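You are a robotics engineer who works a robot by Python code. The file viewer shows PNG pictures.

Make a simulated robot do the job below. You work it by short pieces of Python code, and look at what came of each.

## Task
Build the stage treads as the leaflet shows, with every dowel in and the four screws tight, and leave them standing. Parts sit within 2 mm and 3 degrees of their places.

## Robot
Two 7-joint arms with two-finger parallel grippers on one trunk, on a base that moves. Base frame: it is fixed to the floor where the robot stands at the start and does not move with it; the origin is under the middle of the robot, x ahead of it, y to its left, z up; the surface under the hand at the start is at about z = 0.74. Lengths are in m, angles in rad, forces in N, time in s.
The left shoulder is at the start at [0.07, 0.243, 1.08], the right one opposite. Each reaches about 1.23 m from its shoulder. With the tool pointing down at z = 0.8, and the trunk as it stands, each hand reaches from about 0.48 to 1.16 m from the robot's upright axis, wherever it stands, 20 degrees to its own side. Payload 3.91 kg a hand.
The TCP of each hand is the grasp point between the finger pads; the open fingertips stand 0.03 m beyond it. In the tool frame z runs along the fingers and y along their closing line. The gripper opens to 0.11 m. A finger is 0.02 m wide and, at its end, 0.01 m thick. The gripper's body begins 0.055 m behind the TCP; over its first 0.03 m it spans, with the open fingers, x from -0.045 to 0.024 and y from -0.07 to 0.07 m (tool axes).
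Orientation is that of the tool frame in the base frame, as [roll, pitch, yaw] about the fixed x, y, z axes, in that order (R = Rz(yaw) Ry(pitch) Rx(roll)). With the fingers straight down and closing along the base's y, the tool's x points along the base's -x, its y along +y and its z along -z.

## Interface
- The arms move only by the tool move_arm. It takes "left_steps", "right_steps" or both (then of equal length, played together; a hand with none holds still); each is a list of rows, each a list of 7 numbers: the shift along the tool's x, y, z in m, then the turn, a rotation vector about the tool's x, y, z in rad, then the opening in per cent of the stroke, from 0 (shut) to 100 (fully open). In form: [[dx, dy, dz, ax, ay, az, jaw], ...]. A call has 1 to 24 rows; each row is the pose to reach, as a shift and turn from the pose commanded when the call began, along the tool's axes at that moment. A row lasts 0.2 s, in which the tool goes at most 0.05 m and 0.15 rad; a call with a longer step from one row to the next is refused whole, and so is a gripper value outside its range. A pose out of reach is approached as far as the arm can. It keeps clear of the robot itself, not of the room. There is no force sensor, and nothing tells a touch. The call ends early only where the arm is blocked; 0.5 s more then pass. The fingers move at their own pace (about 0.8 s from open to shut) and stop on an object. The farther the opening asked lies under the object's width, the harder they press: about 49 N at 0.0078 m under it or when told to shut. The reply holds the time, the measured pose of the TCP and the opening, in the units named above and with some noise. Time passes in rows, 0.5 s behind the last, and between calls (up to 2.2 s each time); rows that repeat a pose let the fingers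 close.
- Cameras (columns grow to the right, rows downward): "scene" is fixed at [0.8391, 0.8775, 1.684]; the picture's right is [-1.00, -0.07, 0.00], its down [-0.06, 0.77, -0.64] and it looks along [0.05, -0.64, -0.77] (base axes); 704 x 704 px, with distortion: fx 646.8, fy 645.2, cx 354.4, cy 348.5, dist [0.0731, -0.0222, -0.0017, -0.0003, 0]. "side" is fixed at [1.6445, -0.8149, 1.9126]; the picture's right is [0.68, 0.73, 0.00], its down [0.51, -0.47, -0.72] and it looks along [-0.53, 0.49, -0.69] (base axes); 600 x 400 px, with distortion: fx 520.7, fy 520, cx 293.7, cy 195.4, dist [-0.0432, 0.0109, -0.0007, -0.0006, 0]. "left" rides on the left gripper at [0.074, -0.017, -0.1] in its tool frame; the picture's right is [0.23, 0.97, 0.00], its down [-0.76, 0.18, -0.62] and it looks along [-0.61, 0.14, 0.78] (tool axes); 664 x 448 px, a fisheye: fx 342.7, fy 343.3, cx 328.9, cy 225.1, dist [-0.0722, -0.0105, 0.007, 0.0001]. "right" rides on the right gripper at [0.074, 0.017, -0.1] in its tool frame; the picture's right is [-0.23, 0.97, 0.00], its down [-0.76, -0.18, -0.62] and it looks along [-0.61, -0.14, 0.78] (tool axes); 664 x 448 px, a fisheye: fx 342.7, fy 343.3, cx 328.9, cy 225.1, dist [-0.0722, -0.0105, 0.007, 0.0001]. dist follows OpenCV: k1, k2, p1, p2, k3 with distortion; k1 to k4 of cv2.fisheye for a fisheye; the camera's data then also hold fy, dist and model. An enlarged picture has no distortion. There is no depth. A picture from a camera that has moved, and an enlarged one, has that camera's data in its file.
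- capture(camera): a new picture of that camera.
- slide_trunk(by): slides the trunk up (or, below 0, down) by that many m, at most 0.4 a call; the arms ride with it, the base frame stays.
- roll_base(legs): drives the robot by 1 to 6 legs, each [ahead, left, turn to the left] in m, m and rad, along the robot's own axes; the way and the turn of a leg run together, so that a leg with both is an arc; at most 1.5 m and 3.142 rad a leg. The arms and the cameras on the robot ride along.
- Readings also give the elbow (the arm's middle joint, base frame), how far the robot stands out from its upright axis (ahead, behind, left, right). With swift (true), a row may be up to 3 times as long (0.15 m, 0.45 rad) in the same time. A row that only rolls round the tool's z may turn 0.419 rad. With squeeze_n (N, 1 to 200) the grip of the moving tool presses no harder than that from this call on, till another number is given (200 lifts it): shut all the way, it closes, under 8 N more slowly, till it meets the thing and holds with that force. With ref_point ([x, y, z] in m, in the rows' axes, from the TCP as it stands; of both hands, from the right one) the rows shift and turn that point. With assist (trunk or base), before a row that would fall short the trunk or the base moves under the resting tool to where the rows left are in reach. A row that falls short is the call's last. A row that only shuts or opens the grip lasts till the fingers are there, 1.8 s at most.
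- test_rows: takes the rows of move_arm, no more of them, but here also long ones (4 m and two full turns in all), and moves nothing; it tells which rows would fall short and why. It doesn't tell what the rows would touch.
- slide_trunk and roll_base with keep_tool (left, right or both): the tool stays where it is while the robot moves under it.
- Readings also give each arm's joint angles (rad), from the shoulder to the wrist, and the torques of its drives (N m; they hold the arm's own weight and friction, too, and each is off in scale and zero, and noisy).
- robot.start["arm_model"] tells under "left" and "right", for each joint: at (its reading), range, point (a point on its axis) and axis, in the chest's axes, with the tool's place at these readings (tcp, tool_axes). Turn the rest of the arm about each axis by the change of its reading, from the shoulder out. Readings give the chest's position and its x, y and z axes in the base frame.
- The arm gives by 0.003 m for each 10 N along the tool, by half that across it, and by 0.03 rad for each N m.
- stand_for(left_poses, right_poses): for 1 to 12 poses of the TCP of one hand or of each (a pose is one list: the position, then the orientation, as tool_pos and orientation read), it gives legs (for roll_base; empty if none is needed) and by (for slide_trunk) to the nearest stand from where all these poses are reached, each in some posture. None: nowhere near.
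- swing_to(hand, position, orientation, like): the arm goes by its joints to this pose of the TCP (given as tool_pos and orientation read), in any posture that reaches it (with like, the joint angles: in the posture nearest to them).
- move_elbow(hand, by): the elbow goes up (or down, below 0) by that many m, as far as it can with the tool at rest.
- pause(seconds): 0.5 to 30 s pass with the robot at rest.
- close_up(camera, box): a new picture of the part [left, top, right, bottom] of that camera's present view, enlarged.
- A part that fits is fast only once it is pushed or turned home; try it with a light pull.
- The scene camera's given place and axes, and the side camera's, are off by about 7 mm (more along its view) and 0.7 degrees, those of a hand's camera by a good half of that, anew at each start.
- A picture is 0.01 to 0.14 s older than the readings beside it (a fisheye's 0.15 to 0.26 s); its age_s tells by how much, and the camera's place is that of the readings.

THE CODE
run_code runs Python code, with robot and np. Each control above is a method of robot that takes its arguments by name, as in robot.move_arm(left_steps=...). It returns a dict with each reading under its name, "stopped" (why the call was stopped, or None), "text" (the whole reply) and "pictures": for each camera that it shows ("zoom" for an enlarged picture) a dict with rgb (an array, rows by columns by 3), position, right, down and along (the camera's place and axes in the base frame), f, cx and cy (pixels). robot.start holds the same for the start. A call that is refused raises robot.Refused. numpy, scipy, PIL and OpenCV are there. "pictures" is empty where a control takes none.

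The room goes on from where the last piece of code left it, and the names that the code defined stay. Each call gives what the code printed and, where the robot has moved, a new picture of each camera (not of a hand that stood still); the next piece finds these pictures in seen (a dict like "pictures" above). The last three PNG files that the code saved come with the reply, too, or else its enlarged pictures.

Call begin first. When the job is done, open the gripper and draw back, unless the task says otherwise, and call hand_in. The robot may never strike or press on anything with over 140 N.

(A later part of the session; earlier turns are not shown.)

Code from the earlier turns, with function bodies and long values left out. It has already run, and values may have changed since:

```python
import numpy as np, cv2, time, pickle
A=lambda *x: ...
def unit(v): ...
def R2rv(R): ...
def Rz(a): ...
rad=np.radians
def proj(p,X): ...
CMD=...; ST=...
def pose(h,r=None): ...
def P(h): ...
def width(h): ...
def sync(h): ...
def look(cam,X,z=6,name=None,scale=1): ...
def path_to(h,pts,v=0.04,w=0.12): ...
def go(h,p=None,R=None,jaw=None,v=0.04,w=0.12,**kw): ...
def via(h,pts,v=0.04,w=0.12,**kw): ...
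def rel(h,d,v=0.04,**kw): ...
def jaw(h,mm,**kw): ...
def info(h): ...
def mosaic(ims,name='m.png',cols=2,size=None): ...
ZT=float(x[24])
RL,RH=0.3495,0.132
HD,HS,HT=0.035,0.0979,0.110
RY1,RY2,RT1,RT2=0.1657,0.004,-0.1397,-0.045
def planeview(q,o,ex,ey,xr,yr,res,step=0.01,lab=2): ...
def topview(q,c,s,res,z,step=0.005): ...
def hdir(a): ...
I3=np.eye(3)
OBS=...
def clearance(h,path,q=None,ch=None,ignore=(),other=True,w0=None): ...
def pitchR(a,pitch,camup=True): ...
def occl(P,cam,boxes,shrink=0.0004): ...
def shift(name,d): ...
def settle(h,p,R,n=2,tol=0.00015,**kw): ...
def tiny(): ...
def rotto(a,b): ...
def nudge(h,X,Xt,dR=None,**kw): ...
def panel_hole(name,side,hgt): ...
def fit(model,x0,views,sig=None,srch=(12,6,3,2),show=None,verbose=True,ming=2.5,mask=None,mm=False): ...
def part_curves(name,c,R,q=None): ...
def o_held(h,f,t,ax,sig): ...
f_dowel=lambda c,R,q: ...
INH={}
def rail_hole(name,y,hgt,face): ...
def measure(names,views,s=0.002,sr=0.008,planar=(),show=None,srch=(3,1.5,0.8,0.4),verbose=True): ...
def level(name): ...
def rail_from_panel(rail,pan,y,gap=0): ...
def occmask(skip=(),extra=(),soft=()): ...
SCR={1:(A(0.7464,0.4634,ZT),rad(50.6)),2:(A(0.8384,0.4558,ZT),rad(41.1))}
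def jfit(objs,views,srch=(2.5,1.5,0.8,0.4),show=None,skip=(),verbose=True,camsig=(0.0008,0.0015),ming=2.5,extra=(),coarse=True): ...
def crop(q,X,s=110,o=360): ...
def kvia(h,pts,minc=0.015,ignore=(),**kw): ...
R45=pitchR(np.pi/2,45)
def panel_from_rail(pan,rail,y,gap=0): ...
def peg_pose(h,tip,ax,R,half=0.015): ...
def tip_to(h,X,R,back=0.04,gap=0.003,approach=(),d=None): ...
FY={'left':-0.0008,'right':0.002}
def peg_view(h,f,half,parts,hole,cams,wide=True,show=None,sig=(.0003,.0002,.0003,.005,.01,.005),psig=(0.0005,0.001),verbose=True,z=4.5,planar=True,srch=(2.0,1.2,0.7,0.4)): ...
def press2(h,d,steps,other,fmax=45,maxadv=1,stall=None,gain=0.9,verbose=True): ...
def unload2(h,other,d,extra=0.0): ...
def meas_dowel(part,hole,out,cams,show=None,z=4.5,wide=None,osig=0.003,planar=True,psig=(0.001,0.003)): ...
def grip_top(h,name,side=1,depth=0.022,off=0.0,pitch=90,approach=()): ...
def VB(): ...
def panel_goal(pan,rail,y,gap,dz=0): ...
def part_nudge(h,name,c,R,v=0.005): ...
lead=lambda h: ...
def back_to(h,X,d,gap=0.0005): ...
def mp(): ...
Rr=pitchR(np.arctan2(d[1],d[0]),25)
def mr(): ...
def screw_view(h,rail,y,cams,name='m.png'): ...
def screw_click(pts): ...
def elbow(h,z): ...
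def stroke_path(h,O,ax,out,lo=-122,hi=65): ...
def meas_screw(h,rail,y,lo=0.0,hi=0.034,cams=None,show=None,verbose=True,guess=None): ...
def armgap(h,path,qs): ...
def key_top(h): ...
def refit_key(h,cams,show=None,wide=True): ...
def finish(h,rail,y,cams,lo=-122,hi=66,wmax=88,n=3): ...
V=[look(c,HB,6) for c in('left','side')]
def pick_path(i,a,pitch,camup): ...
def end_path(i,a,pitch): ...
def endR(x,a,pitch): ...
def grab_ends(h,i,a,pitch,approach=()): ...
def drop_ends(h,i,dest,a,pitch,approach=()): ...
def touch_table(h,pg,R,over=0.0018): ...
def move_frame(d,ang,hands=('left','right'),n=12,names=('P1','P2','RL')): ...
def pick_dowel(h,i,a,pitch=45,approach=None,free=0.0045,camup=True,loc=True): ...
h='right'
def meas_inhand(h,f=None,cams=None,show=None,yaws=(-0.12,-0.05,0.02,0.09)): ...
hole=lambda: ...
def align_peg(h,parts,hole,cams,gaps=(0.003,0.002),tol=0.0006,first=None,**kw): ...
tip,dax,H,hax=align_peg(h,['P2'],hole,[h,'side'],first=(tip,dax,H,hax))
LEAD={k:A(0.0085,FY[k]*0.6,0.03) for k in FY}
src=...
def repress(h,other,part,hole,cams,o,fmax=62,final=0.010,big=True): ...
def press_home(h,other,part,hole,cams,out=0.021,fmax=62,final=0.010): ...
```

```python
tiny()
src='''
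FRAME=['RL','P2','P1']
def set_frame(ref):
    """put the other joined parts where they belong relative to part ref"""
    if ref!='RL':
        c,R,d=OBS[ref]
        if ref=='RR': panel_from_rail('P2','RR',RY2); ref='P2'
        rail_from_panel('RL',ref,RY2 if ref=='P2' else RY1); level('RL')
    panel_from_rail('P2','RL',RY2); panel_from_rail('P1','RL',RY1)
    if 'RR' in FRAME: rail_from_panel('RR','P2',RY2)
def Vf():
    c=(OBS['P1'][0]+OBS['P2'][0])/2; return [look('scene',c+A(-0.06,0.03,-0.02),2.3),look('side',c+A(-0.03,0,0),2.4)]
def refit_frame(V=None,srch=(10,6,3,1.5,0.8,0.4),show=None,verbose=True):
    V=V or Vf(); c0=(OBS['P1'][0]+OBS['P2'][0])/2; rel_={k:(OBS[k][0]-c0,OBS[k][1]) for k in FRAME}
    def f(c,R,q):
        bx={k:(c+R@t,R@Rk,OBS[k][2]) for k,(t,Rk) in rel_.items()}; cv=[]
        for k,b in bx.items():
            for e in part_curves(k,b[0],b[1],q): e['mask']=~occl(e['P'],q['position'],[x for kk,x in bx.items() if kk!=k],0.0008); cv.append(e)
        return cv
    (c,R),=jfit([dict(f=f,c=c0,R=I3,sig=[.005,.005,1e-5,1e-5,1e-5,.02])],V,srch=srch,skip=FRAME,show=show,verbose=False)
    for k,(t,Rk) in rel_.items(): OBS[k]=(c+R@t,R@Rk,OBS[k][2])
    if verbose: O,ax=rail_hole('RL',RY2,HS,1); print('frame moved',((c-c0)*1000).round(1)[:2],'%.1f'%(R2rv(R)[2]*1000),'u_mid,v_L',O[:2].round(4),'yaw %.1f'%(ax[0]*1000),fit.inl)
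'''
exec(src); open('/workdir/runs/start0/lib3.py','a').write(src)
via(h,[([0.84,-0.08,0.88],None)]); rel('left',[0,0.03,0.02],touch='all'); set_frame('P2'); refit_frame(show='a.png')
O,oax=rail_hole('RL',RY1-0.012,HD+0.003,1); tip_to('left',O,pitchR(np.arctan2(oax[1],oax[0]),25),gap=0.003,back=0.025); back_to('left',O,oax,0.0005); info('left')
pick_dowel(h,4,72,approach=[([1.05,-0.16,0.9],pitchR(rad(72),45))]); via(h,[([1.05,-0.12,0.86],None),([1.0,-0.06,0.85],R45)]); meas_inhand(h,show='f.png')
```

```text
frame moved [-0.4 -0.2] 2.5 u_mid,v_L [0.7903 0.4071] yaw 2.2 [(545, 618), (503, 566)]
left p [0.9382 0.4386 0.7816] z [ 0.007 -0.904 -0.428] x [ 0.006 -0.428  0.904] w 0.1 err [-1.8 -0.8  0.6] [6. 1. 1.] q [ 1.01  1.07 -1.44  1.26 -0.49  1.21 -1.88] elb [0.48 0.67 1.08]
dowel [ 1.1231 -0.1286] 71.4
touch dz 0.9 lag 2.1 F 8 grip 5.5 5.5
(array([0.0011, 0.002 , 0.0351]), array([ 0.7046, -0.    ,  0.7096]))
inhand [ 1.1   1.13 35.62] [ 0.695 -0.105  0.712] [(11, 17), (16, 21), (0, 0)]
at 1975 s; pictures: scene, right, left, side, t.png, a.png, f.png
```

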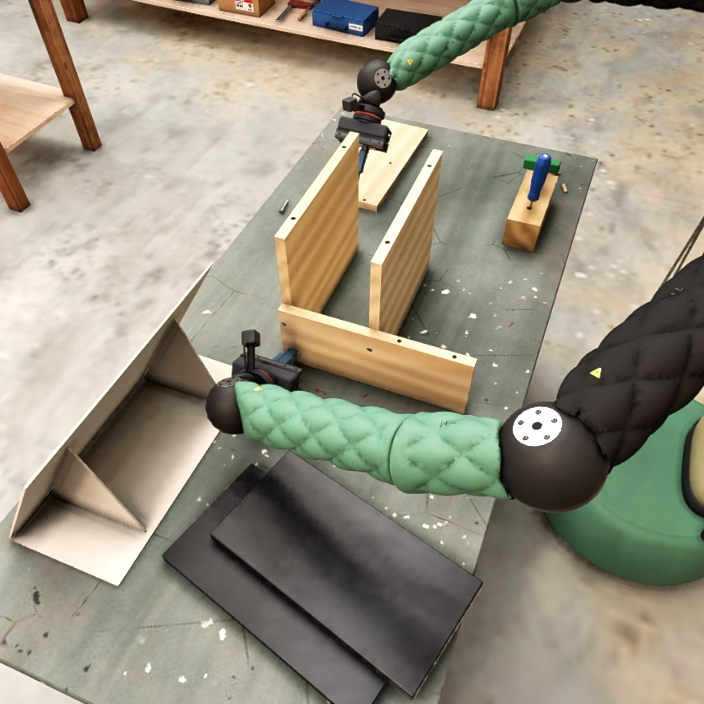

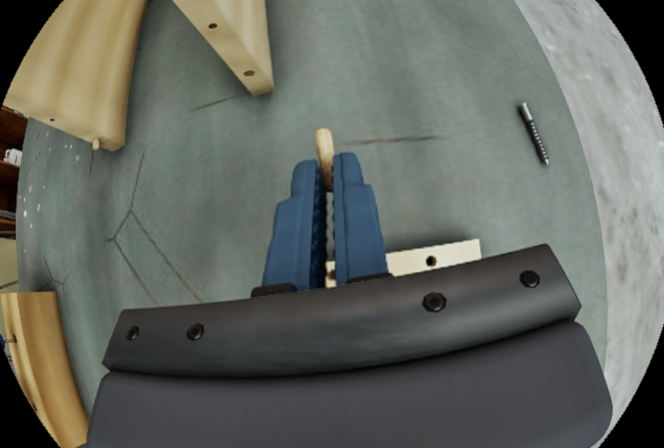

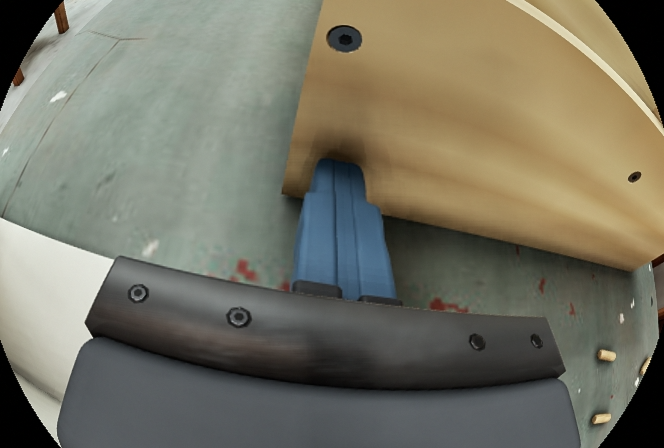

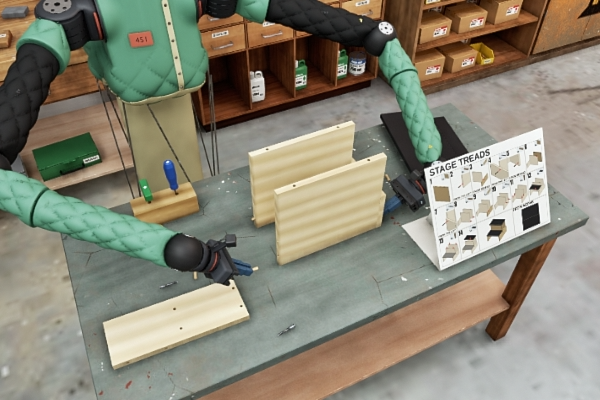

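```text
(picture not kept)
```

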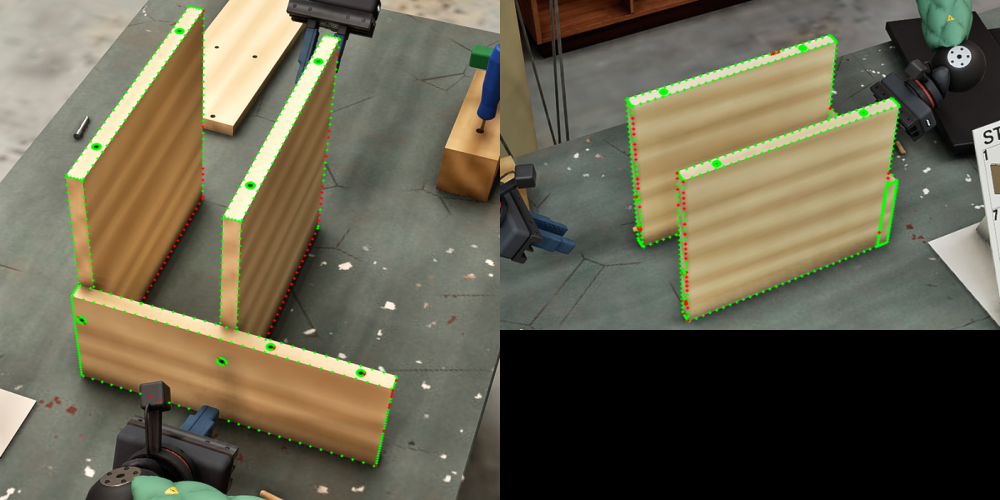

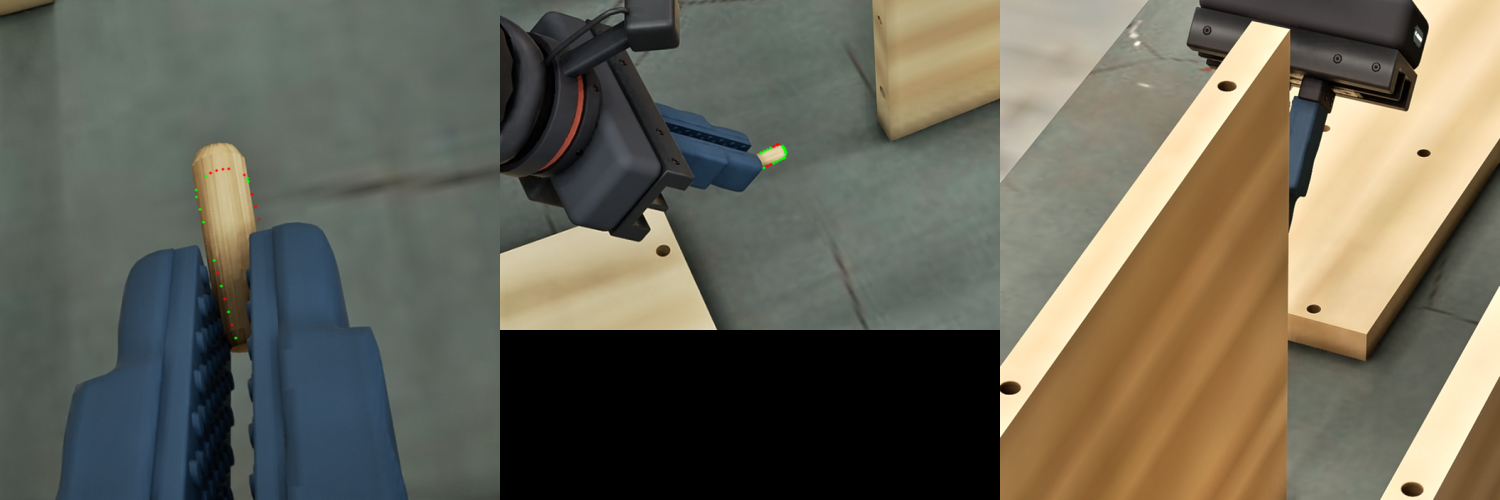

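```python
tiny()
src='''
def meas_inhand(h,f=None,cams=None,show=None,yaws=(-0.11,-0.03,0.06)):
    f=f or f_dowel; t,ax=INH[h]; p,R=pose(h); V=[look(c,p+R@t,4.5 if c==h else 6) for c in (cams or [h,'side','scene'])]; best=[]; ax=unit(ax*A(1,0,1)); Y=A(0,1,0)
    # how far the free end stands out, from the hand camera
    q=V[0]; im=q['rgb'].astype(float); s=np.arange(0.005,0.026,0.0002); pts=(t*A(1,0,1))+ax*s[:,None]; fr=[]
    for y in np.arange(-0.004,0.0051,0.001):
        uv=np.round(proj(q,p+(pts+Y*y)@R.T)).astype(int); c=im[np.clip(uv[:,1],0,im.shape[0]-1),np.clip(uv[:,0],0,im.shape[1]-1)]; fr.append(((c[:,0]-c[:,2])>0.2*c[:,0])&(c[:,0]>c[:,1]*1.04))
    m=np.sum(fr,0)>=3
    if m.any() and not m[-1]: t=t+ax*(s[np.where(m)[0][-1]]-0.0157)
    for yw in yaws:
        o=o_held(h,f,A(t[0],FY[h]*0.6+0.006*yw,t[2]),unit(ax+Y*yw),(.001,.001,.001,.04,.04,.04))
        (dc,dR),=jfit([o],V,verbose=False,coarse=False,srch=(2.5,1.5,0.8,0.4),camsig=(0.0012,0.001)); pt,Rt=jfit.tool[h]; best.append((fit.inl[0][0]*2+sum(a for a,b in fit.inl[1:]),Rt.T@(dc-pt),Rt.T@dR[:,2],fit.inl))
    b=max(best,key=lambda b:b[0]); (dc,dR),=jfit([o_held(h,f,b[1],b[2],(.0007,.0004,.0007,.02,.02,.02))],V,verbose=False,srch=(1.5,0.8,0.4),camsig=(0.0012,0.001),show=show); pt,Rt=jfit.tool[h]
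    INH[h]=(Rt.T@(dc-pt),Rt.T@dR[:,2]); print('inhand',(INH[h][0]*1000).round(2),INH[h][1].round(3),fit.inl)
def free_views(c,hand=None):
    m=occmask(); X=np.array([[c[0]+a,c[1]+b,ZT+0.004] for a in(-0.018,0,0.018) for b in(-0.018,0,0.018)]); V=[]
    for cam in('scene','side'):
        q=look(cam,[c[0],c[1],ZT],6)
        if m(X,q).all(): V.append(q)
    return V
'''
exec(src); open('/workdir/runs/start0/lib3.py','a').write(src)
via(h,[([0.93,-0.07,0.85],None)]); meas_inhand(h,show='a.png')
hole=lambda:panel_hole('P1',-1,HD); H,hax=hole(); p,R=peg_pose(h,H-hax*0.010,hax,R45)
via(h,[(p-hax*0.03+A(0,0,0.02),R),(p,R)]); info(h)
tip,dax,H,hax=peg_view(h,f_dowel,0.015,['P1'],hole,[h,'side'],show='f.png')
```

```text
inhand [ 3.71 -0.2  38.81] [ 0.704 -0.004  0.71 ] [(17, 19), (19, 21), (35, 35)]
right p [0.955  0.0131 0.7957] z [ 0.     0.71  -0.704] x [-0.     0.704  0.71 ] w 5.5 err [ 2.   1.6 -3.4] [ 0. -0.  2.] q [ 1.3   0.53 -1.73  1.54 -1.19  0.64 -0.9 ] elb [ 0.68 -0.52  1.09]
inl [(91, 102), (102, 110), (139, 149)] | d [-0.1, 0.0, 0.1, 0.1, -1.4, -0.1] [0.2, 0.0, 0.0, 0.0, 0.0, 0.0] [0.1, 0.0, 1.1, -0.2, -0.5, 0.2] | sd [0.14, 0.07, 0.25] [0.16, 0.08, 0.01] [0.16, 0.14, 0.2]
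tip-hole [ 1.85 -8.42 -2.49] axis err [-1. -0.  2.] inhand [ 3.6 -0.2 38.9]
at 1977 s; pictures: scene, right, side, t.png, a.png, f.png
```

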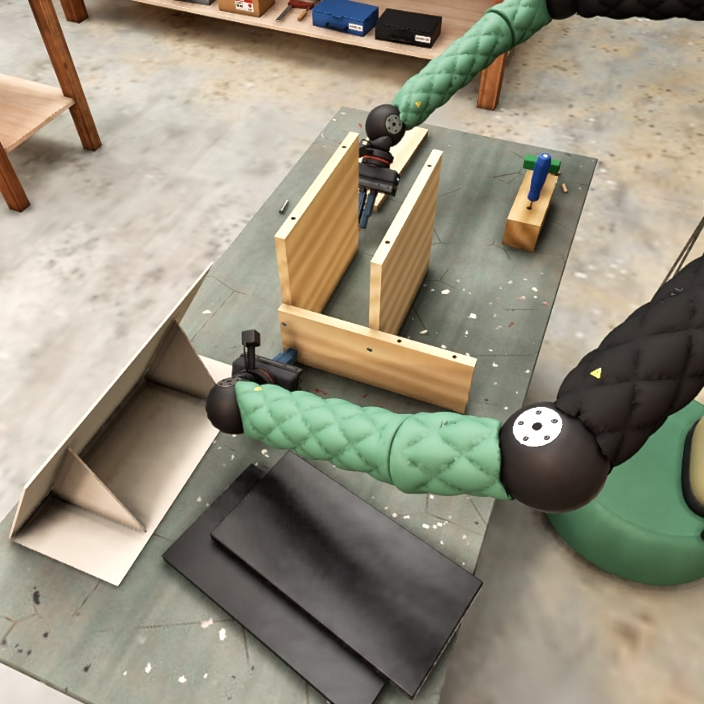

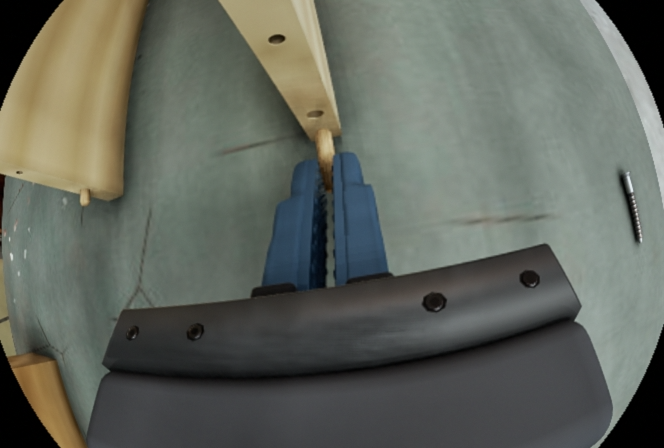

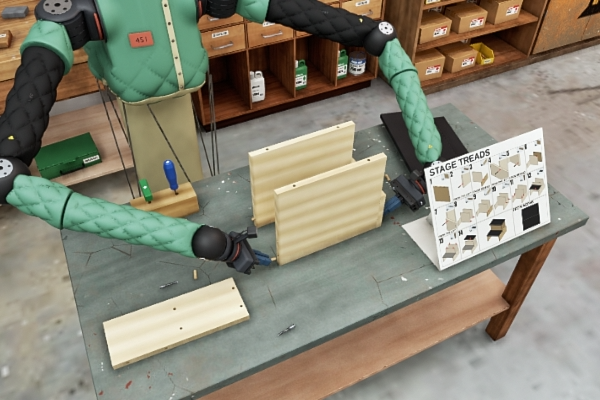

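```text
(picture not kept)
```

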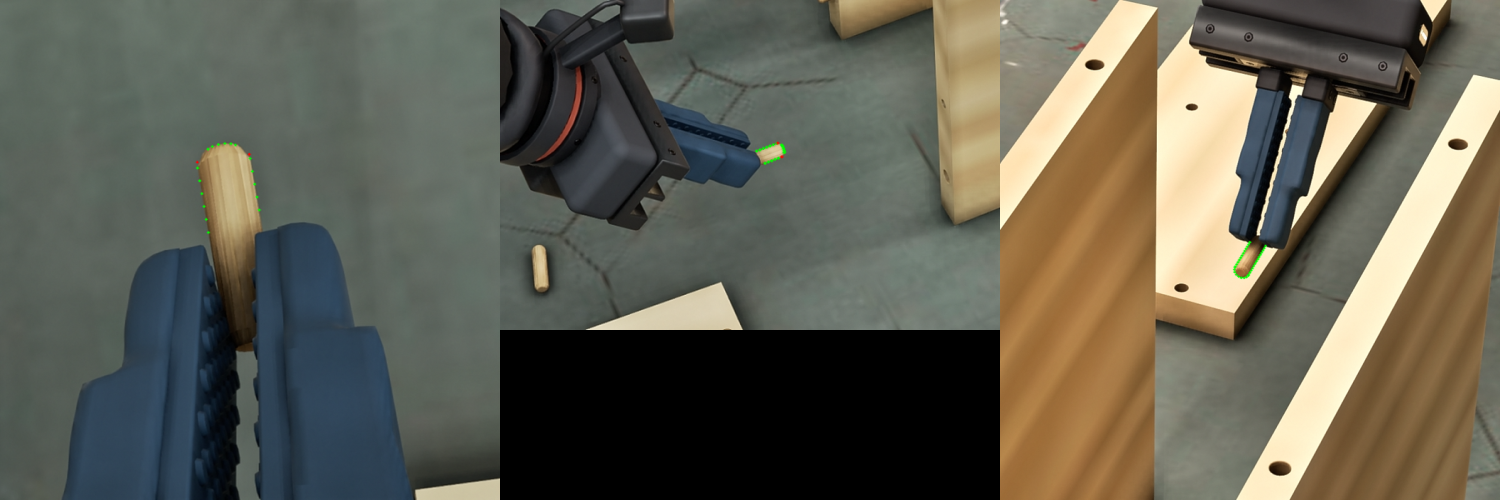

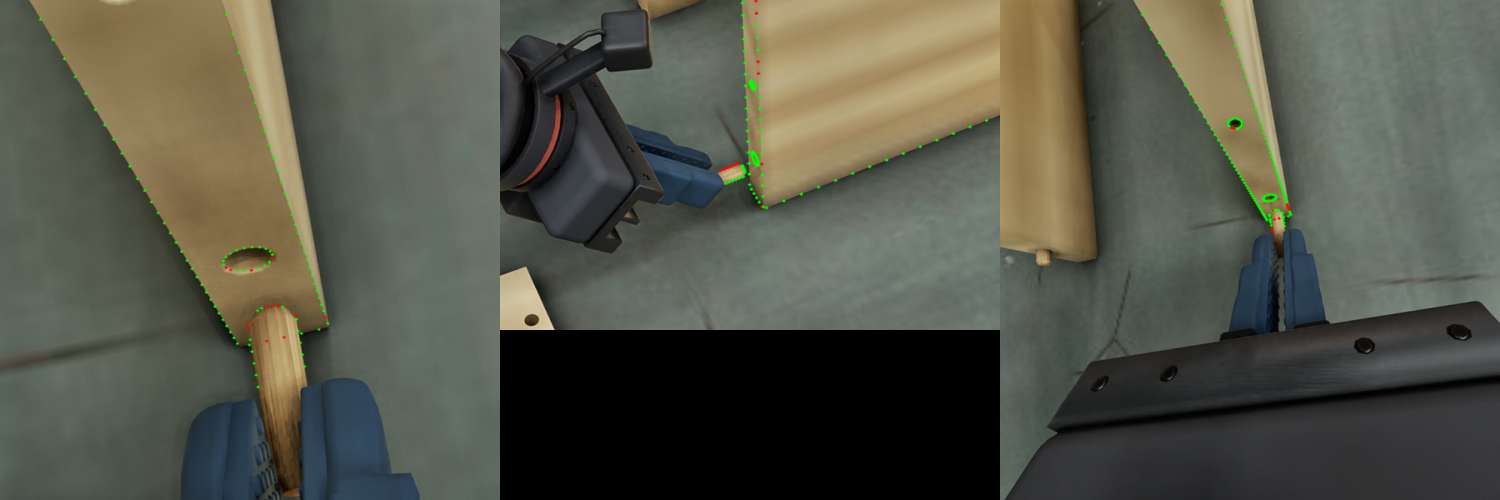

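```python
tiny(); FY['right']=0.0007; LEAD={k:A(0.0085,FY[k]*0.6,0.03) for k in FY}
tip,dax,H,hax=align_peg(h,['P1'],hole,[h,'side'],first=(tip,dax,H,hax))
nudge(h,tip,H-hax*0.001,v=0.004)
adv,oa,lag=press2(h,hax,[0.0015]*4+[0.002]*5,'left',fmax=25,maxadv=0.0095)
mosaic([look('right',H,4.5),crop(look('side',H,6),H,100,400)],'b.png',2,520)
if adv-oa>0.006: print(press_home(h,'left','P1',hole,[h,'side']))
```

```text
tip-hole [-0.67 -3.74 -0.51] axis err [4. 0. 4.] inhand [ 3.6 -0.2 39. ]
tip-hole [-0.16 -1.92  0.02] axis err [ 1.  0. -3.] inhand [ 3.6 -0.2 39. ]
2:0.6/0.0(1,1N) 3:2.2/0.0(1,2N) 5:2.3/0.0(3,1N) 6:4.7/-0.0(6,2N) 8:3.9/-0.0(8,1N) 10:5.4/-0.0(11,2N) 12:6.4/0.2(11,0N) 14:6.7/0.1(16,1N) 16:8.2/0.2(18,1N) lateral [1.  0.  3.8]
dowel out 21.76 lateral [0.08 0.   0.  ] [(62, 63), (99, 108), (74, 82)]
3:1.0/0.0(1,2N) 6:3.7/0.0(4,1N) 9:3.9/0.1(11,2N) 12:5.5/2.1(18,4N) 15:6.2/2.3(21,9N) 18:7.6/2.4(23,14N) 21:8.0/2.4(26,16N) 24:9.9/2.1(31,20N) 27:12.3/2.1(34,24N) 30:14.9/2.1(41,27N) 33:15.0/2.2(41,31N) 36:18.0/2.3(45,35N) 39:17.7/2.5(51,41N) 42:18.4/1.5(59,45N) 45:19.1/2.2(62,48N) lateral [ 5.5  0.  -1.5]
dowel out 13.04 lateral [0.08 0.   0.01] [(106, 120), (83, 90), (133, 159)]
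0.01304163997170304
at 2000 s; pictures: scene, right, left, side, a.png, b.png, f.png
```

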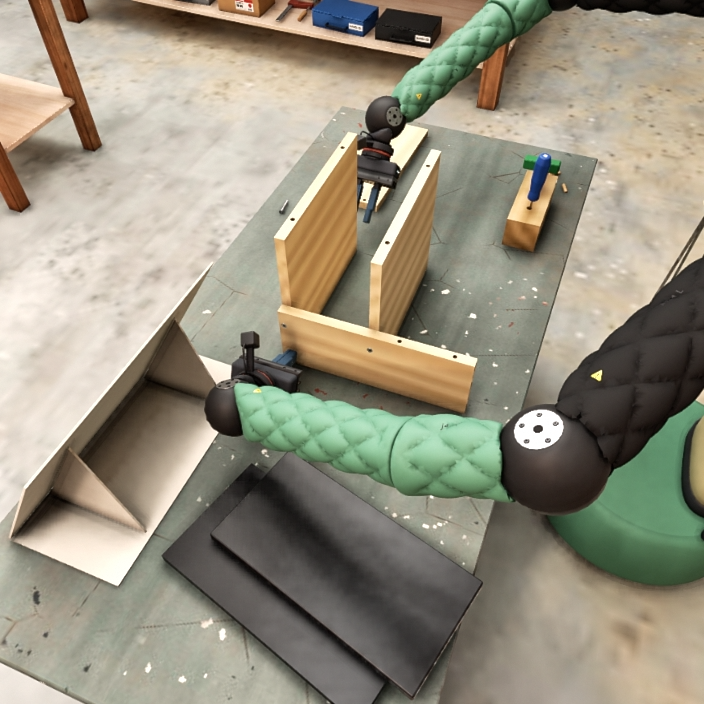

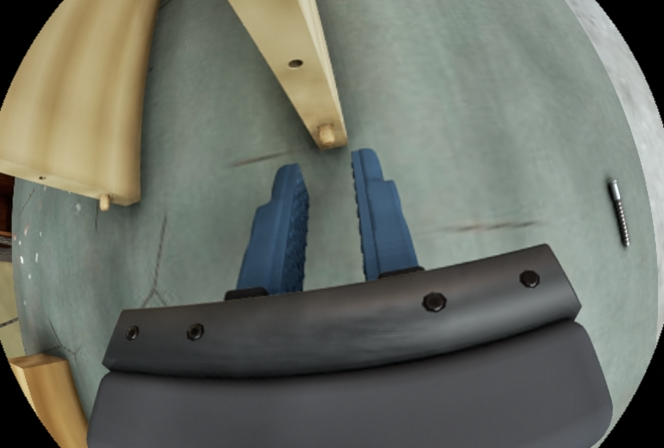

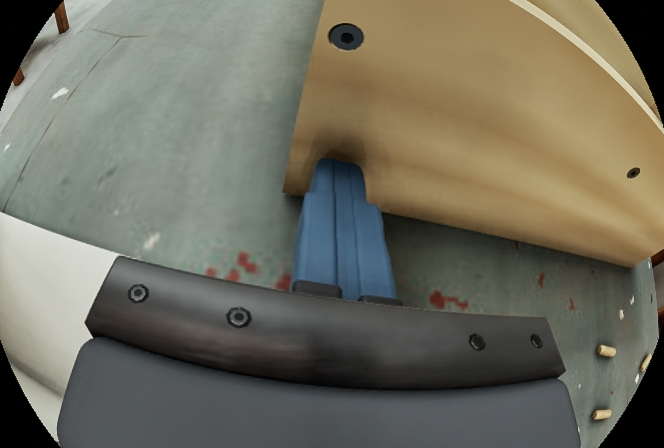

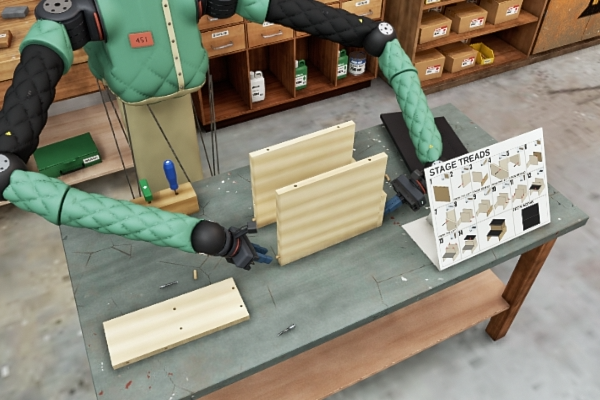

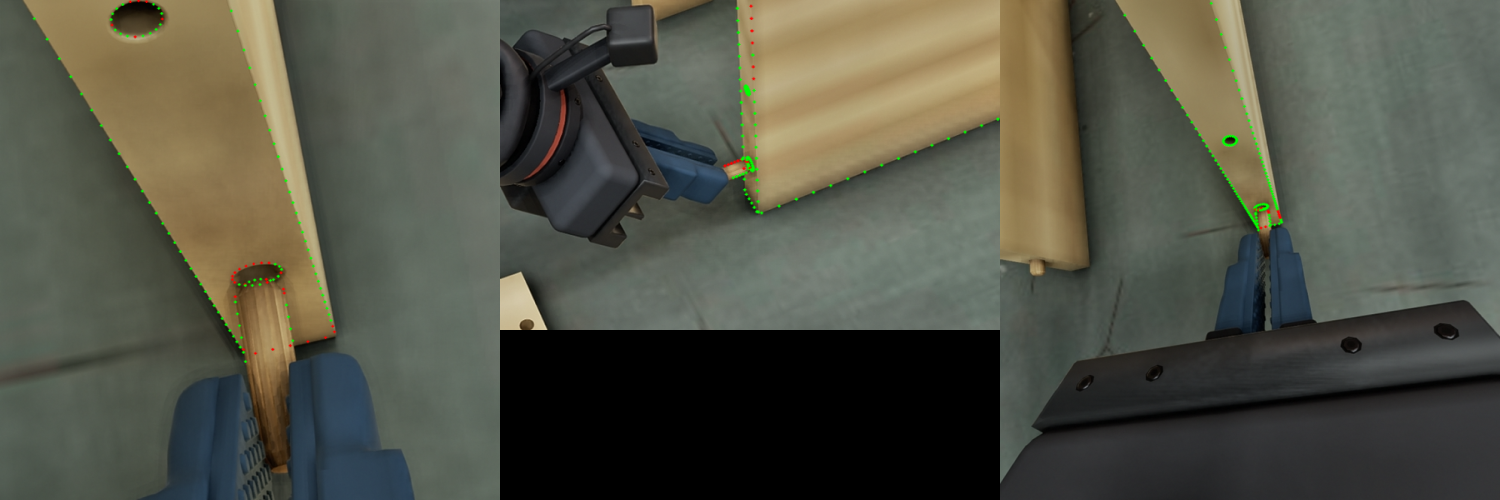

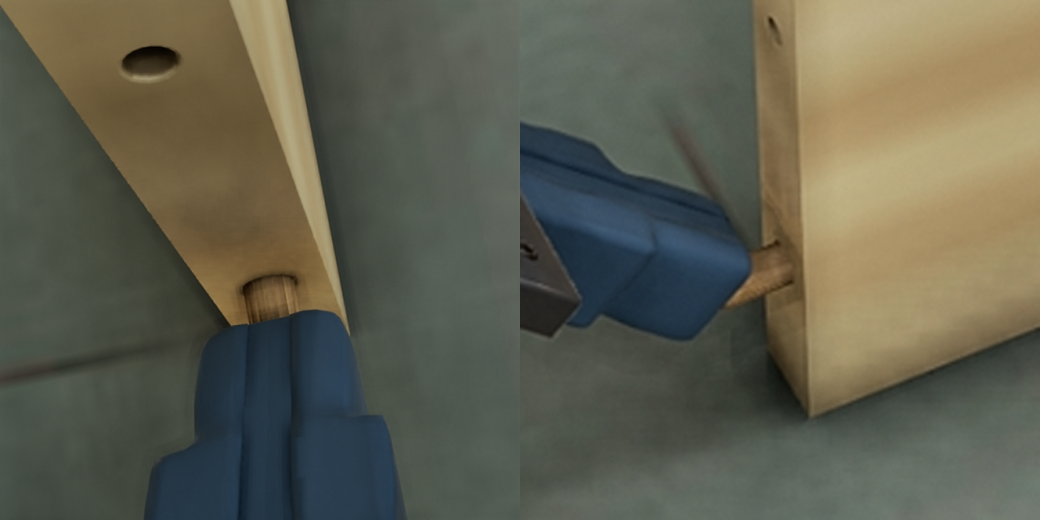

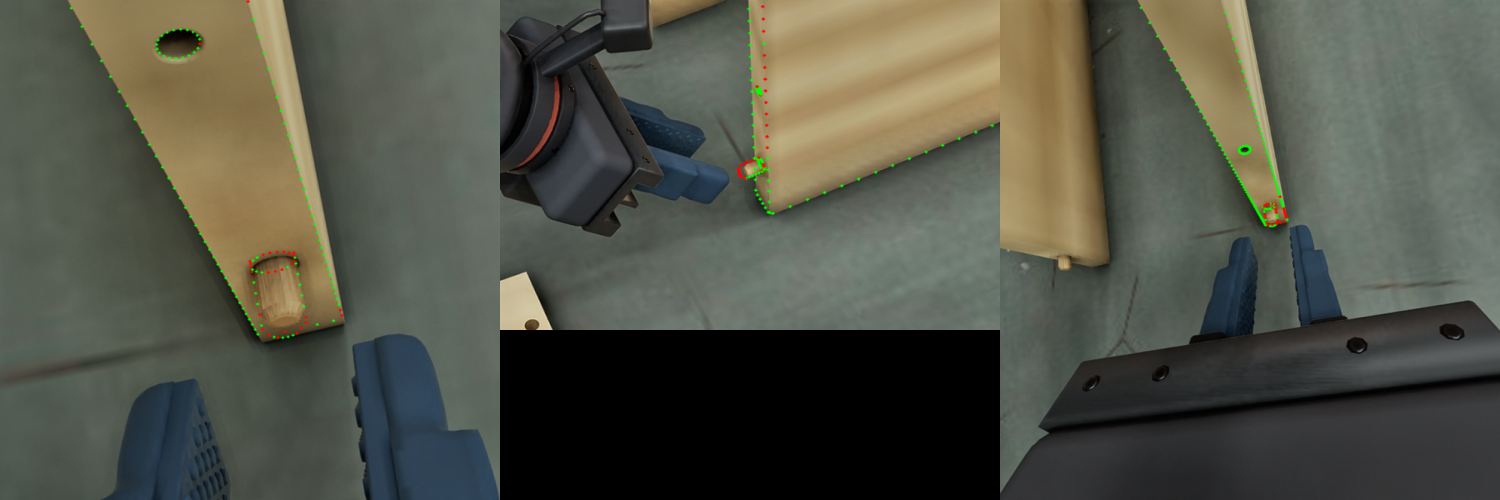

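```python
tiny()
via(h,[([0.93,-0.1,0.9],None)]); set_frame('P1'); refit_frame(); ims=[]
for nm in('P1','P2'):
    H,hax=panel_hole(nm,-1,HD); q=look('side',H,6); d=q['position']-H; e=unit(np.cross(hax,d)); e*=np.sign(-e[2])
    ims.append(planeview(q,H,hax,e,(-0.025,0.01),(-0.015,0.015),0.00005,step=0.005,lab=1))
mosaic(ims,'m.png',2)
```

```text
frame moved [-0.7 -1.1] 5.8 u_mid,v_L [0.7898 0.408 ] yaw 10.9 [(482, 577), (508, 563)]
at 2002 s; pictures: scene, right, side, t.png, m.png
```

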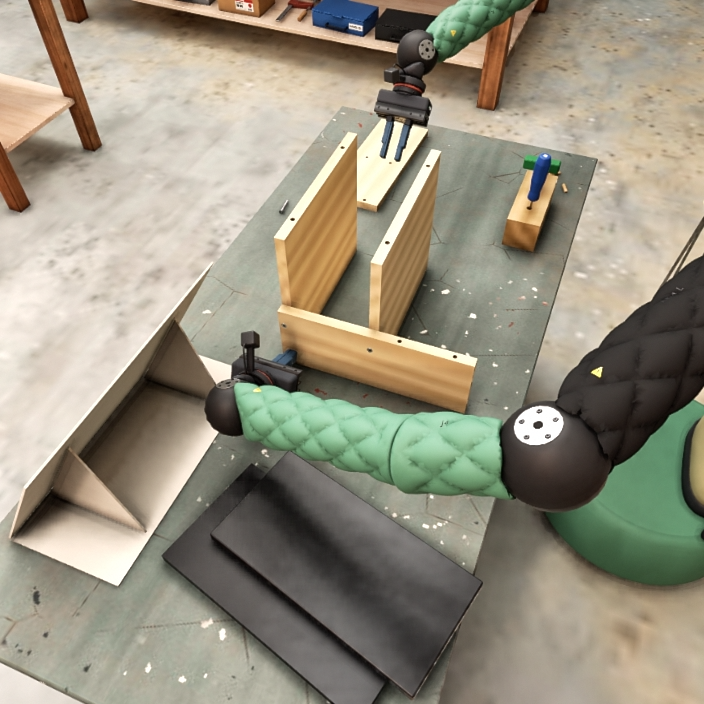

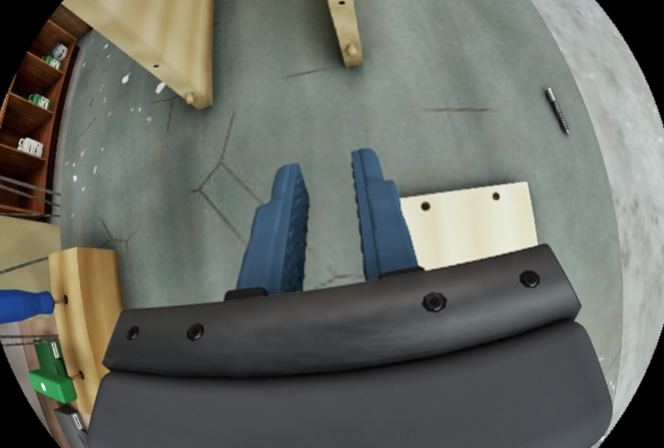

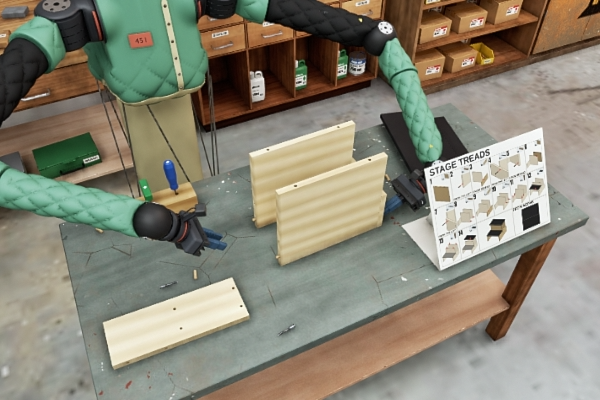

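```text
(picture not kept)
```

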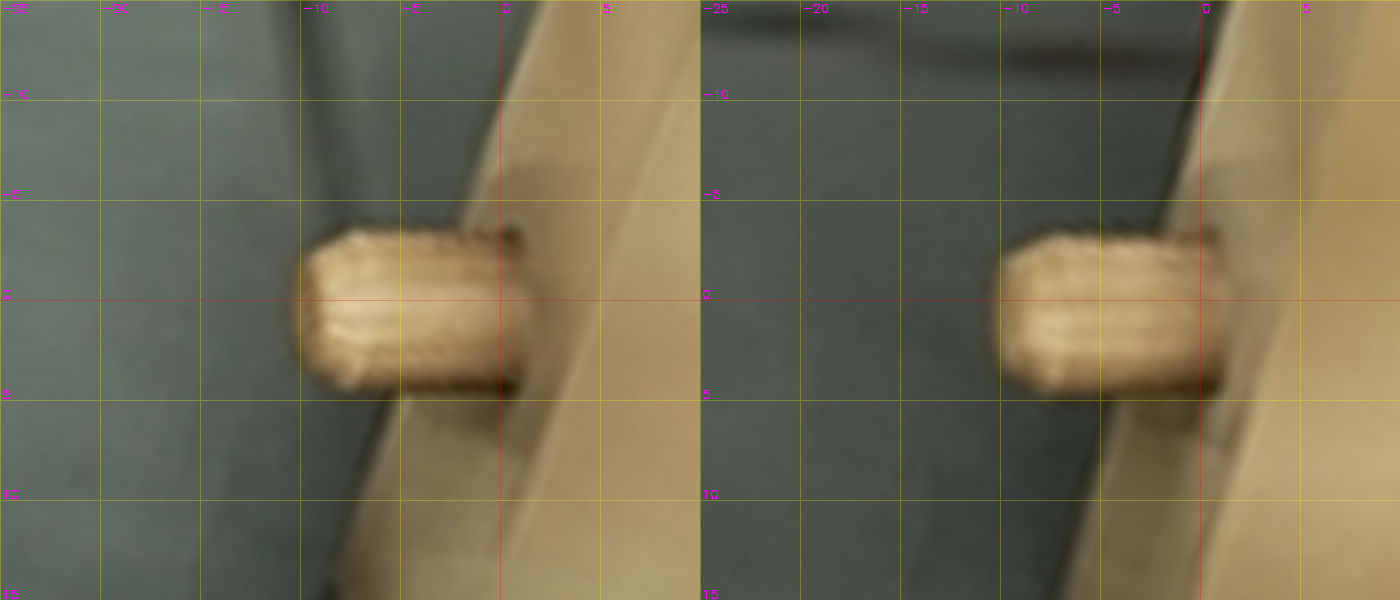

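```python
tiny()
rel('left',[0,0.03,0.03],touch='all'); via('left',[([0.85,0.52,0.95],pitchR(-np.pi/2,40))])
hd,a=SCR[3]; c=hd+hdir(a)*0.012; R=pitchR(a+np.pi,90); pg=A(c[0],c[1],ZT+0.03)
a2=rad(45); hd2=A(0.79,-0.32,ZT); c2=hd2+hdir(a2)*0.012; R2=pitchR(a2+np.pi,90); pg2=A(c2[0],c2[1],ZT+0.03)
path=path_to(h,[([1.08,-0.08,0.92],R,20),(pg+A(0,0,0.06),R),(pg+A(0,0,0.003),R),(pg+A(0,0,0.1),R),([1.0,-0.2,0.9],pitchR(a+np.pi+1,90)),(pg2+A(0,0,0.06),R2),(pg2+A(0,0,0.003),R2)]); w,qs=clearance(h,path); print({k:v for k,v in w.items() if v[0]<0.04},np.array(qs)[::5].round(2),qs[-1].round(2))
via(h,[([1.08,-0.08,0.92],R,20),(pg+A(0,0,0.06),R),(pg+A(0,0,0.012),R)]); touch_table(h,pg,R); rel(h,[0,0,0.001],safe=False); jaw(h,0,squeeze_n=200,safe=False); rel(h,[0,0,0.04],v=0.015,safe=False); print(width(h)); info(h)
```

```text
{('finger', 'table'): (0.003, 12)} [[ 1.47  0.7  -1.76  1.69 -1.17  0.81 -0.86]
 [ 1.65  0.4  -1.94  1.35 -1.34  1.18 -0.82]
 [ 1.5   0.05 -1.95  0.78 -1.34  1.25 -1.02]
 [ 1.54  0.07 -1.94  0.82 -1.33  1.28 -1.  ]
 [ 1.63  0.38 -1.97  1.31 -1.41  1.22 -1.39]
 [ 1.68  0.63 -2.    1.62 -1.49  1.2  -1.87]
 [ 1.68  0.79 -2.05  1.85 -1.61  1.16 -2.33]
 [ 1.68  0.94 -2.14  2.04 -1.73  1.11 -2.82]] [ 1.61  0.91 -2.16  1.99 -1.8   1.05 -2.8 ]
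touch dz 0.5 lag 3.5 F 8 0.0056
right p [1.1589 0.0044 0.8071] z [-0.001 -0.002 -1.   ] x [-0.144  0.99  -0.002] w 5.6 err [ 2.5  0.6 -2.7] [-1.  2. -0.] q [ 1.49  0.04 -1.98  0.77 -1.32  1.22 -1.03] elb [ 0.76 -0.27  1.17]
at 2015 s; pictures: scene, right, left, side, t.png
```

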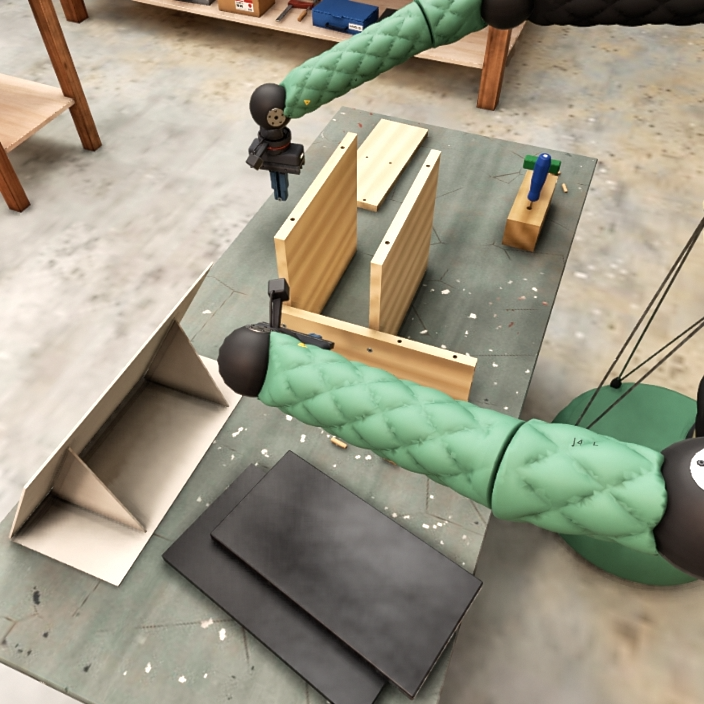

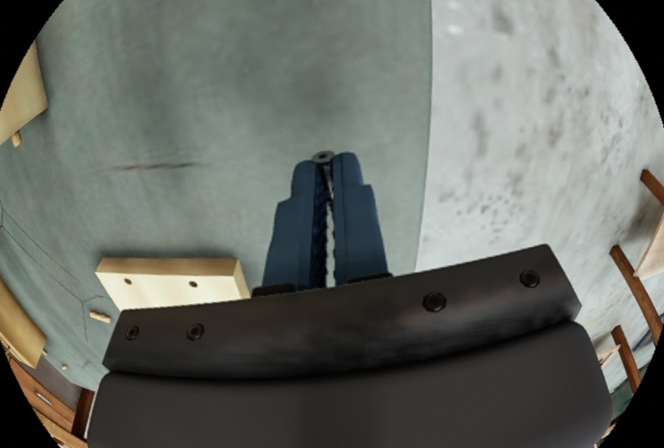

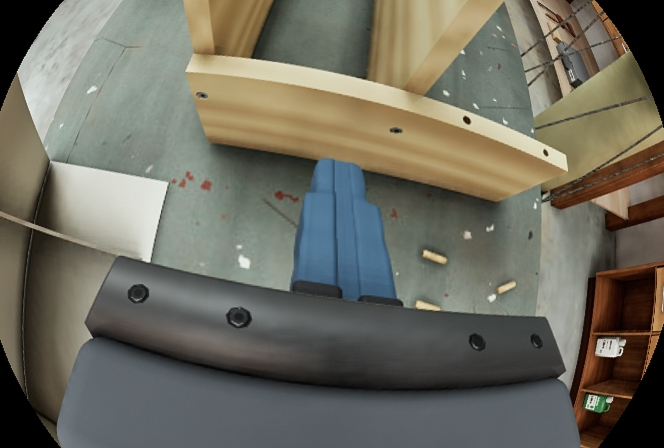

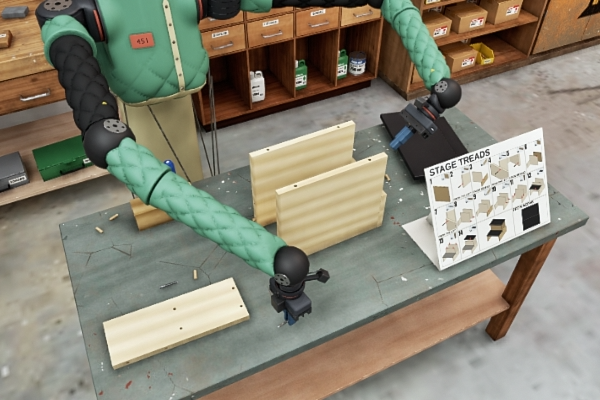

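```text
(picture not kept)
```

```python
tiny()
via(h,[(pg+A(0,0,0.1),R),([1.0,-0.2,0.9],pitchR(a+np.pi+1,90)),(pg2+A(0,0,0.06),R2),(pg2+A(0,0,0.012),R2)]); touch_table(h,pg2,R2); rel(h,[0,0,0.001],safe=False); jaw(h,10,safe=False); jaw(h,22,safe=False); rel(h,[0,0,0.06],v=0.015,safe=False); SCR[3]=(hd2,a2)
c,Rr,dim=OBS['RR']; V=[look('scene',c,4),look('side',c,3.5)]; measure(['RR'],V,planar=['RR']); c,Rr,dim=OBS['RR']; print(c,Rr.round(3))
Rv=pitchR(np.arctan2(Rr[1,1],Rr[0,1]),90); pe=c+Rr[:,1]*(RL/2+0.010+0.008); pe[2]=ZT+0.036
via(h,[([0.95,-0.15,0.9],pitchR(np.pi/2+0.6,90),70),(pe+A(0,0,0.05),Rv)]); sync(h); settle(h,pe+A(0,0,0.05),Rv,1); go(h,CMD[h][0]-A(0,0,0.05),v=0.015,touch=['RR']); settle(h,pe,Rv,1); info(h)
d=-0.467-0.103-(c-Rr[:,1]*RL/2)[1]-0.008; print(d); go(h,CMD[h][0]+A(0,d,0),pitchR(np.pi/2,90),v=0.012,ignore=['RR']); rel(h,[0,0.006,0],safe=False); rel(h,[0,0,0.08],safe=False)
OBS['RR']=(A(c[0],c[1]+d+0.008,c[2]),Rz(np.pi/2-np.arctan2(Rr[1,1],Rr[0,1]))@Rr,dim); c=OBS['RR'][0]
V=[look('scene',c,4),look('side',c,3.5)]; measure(['RR'],V,s=0.005,sr=0.02,planar=['RR'],srch=(10,6,3,1.5,0.8,0.4),show='f.png'); print(OBS['RR'])
```

```text
touch dz -0.0 lag 2.0 F 8 NOTE {'stopped in row 1 (right hand)': 'the arm was blocked; the commanded pose is now the measured one'}
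STOPPED stopped in row 1 (right hand): the arm was blocked; the commanded pose is now the measured one
Traceback (most recent call last):
  File "code167", line 2, in <module>
    via(h,[(pg+A(0,0,0.1),R),([1.0,-0.2,0.9],pitchR(a+np.pi+1,90)),(pg2+A(0,0,0.06),R2),(pg2+A(0,0,0.012),R2)]); touch_table(h,pg2,R2); rel(h,[0,0,0.001],safe=False); jaw(h,10,safe=False); jaw(h,22,safe=False); rel(h,[0,0,0.06],v=0.015,safe=False); SCR[3]=(hd2,a2)
                                                                                                                                                                       ~~~^^^^^^^^^^^^^^^^^
Stop: stopped in row 1 (right hand): the arm was blocked; the commanded pose is now the measured one{'stopped in row 1 (right hand)': 'the arm was blocked; the commanded pose is now the measured one'}
at 2028 s; pictures: scene, right, side, t.png
```

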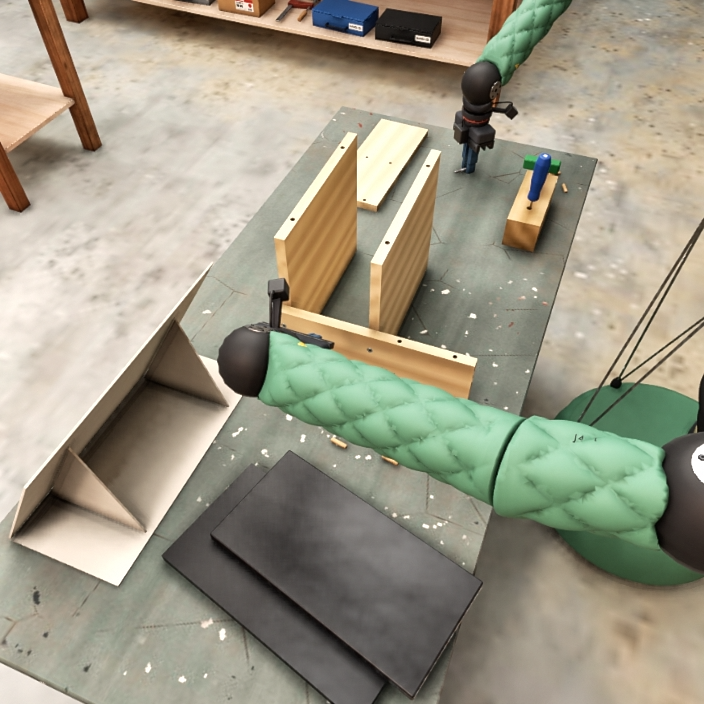

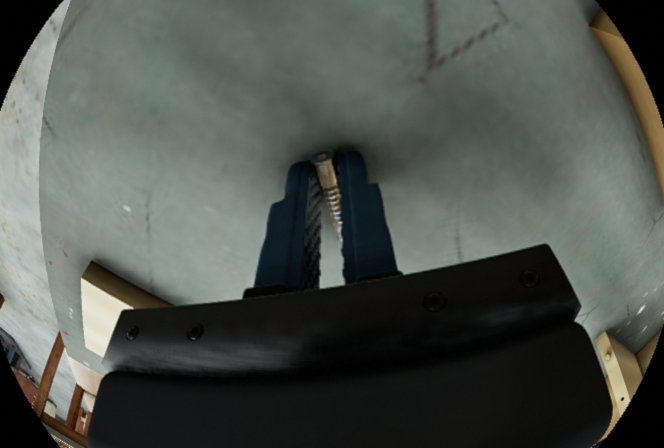

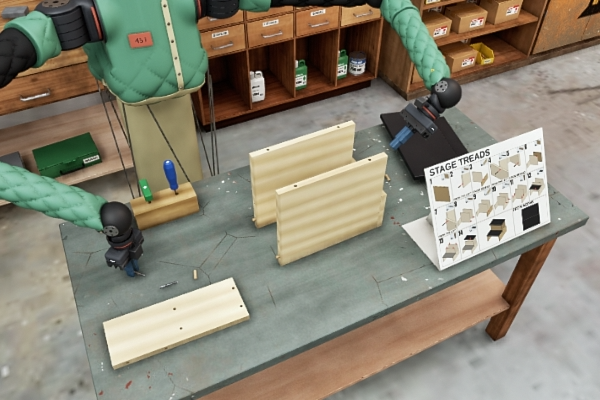

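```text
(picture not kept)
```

```python
tiny(); info(h); print(ST['text'][:600] if 'text' in ST else '', P(h)-pg2)
rel(h,[0,0,0.002],safe=False); jaw(h,22,safe=False); rel(h,[0,0,0.06],v=0.015,safe=False); SCR[3]=(hd2,a2); info(h)
mosaic([topview(look(c_,[0.805,-0.305,ZT],6),(0.805,-0.305),0.1,0.0002,ZT+0.004) for c_ in('scene','side')],'m.png',2)
```

```text
right p [ 0.7998 -0.3117  0.7694] z [-0.    -0.003 -1.   ] x [-0.707 -0.707  0.002] w 10.4 err [0. 0. 0.] [0. 0. 0.] q [ 1.61  0.9  -2.17  1.98 -1.8   1.04 -2.8 ] elb [ 0.58 -0.68  1.22]
clock: 2028.2
left_tool_pos: [0.9618, 0.2509, 0.9511]
left_orientation: [3.134, -0.872, -1.856]
left_gripper_width: 0.0001
left_joint angles: [1.225, 1.393, -1.443, 1.602, -0.742, 1.262, -1.593]
left_joint torques: [25.75, 17.7, 14.11, 5.46, 0.22, -0.45, 0.23]
left_elbow: [0.5567, 0.599, 1.1884]
right_tool_pos: [0.6756, -0.5296, 0.7694]
right_orientation: [-3.14, -0.002, -2.649]
right_gripper_width: 0.0104
right_joint angles: [1.611, 0.902, -2.166, 1.984, -1.803, 1.045, -2.8]
right_joint torques: [32.91, 4.24, 22.32, 4.72, -0.96, 0.44, 0.41]
right_elbow: [0.3547, -0.8201, 1.2196]
right joints  [ 0.0014 -0.0002 -0.    ]
right p [ 0.8012 -0.312   0.831 ] z [-0.002 -0.003 -1.   ] x [-0.708 -0.707  0.003] w 22.4 err [ 1.3 -0.2 -0.4] [ 0.  1. -1.] q [ 1.68  0.94 -2.13  2.04 -1.74  1.13 -2.82] elb [ 0.56 -0.7   1.25]
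at 2031 s; pictures: scene, right, side, t.png, m.png
```

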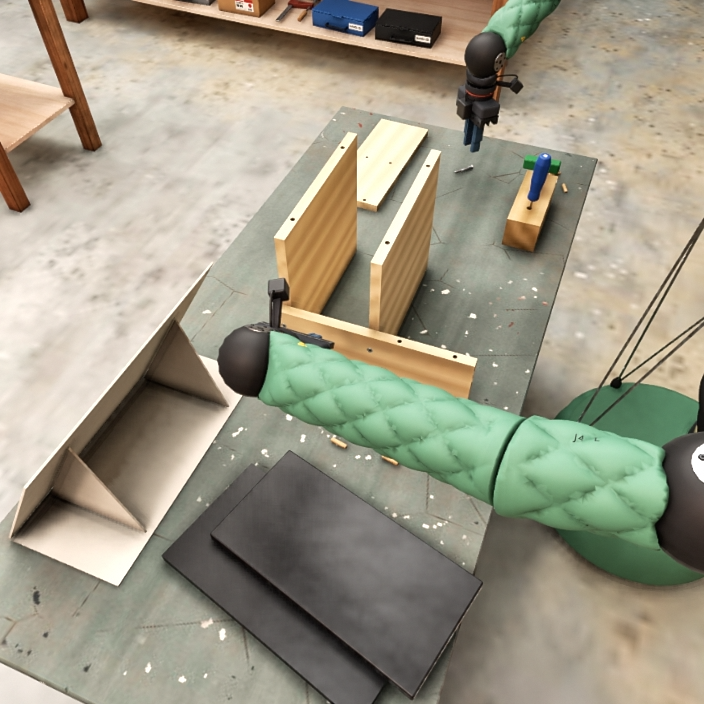

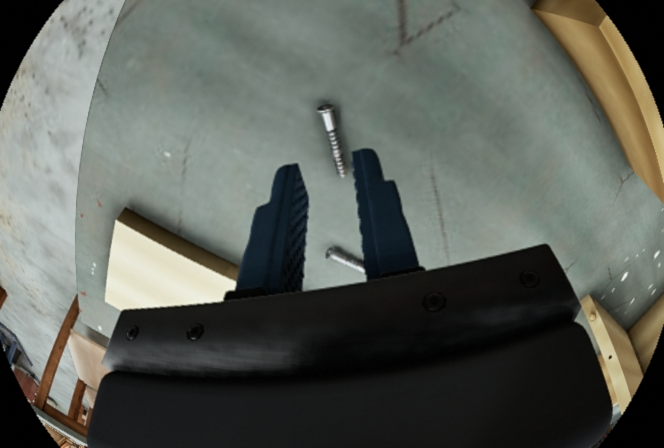

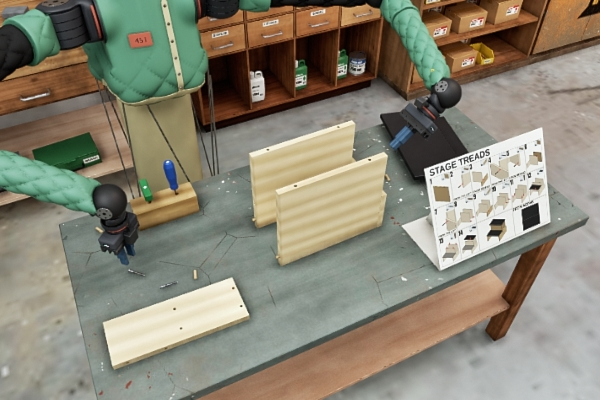

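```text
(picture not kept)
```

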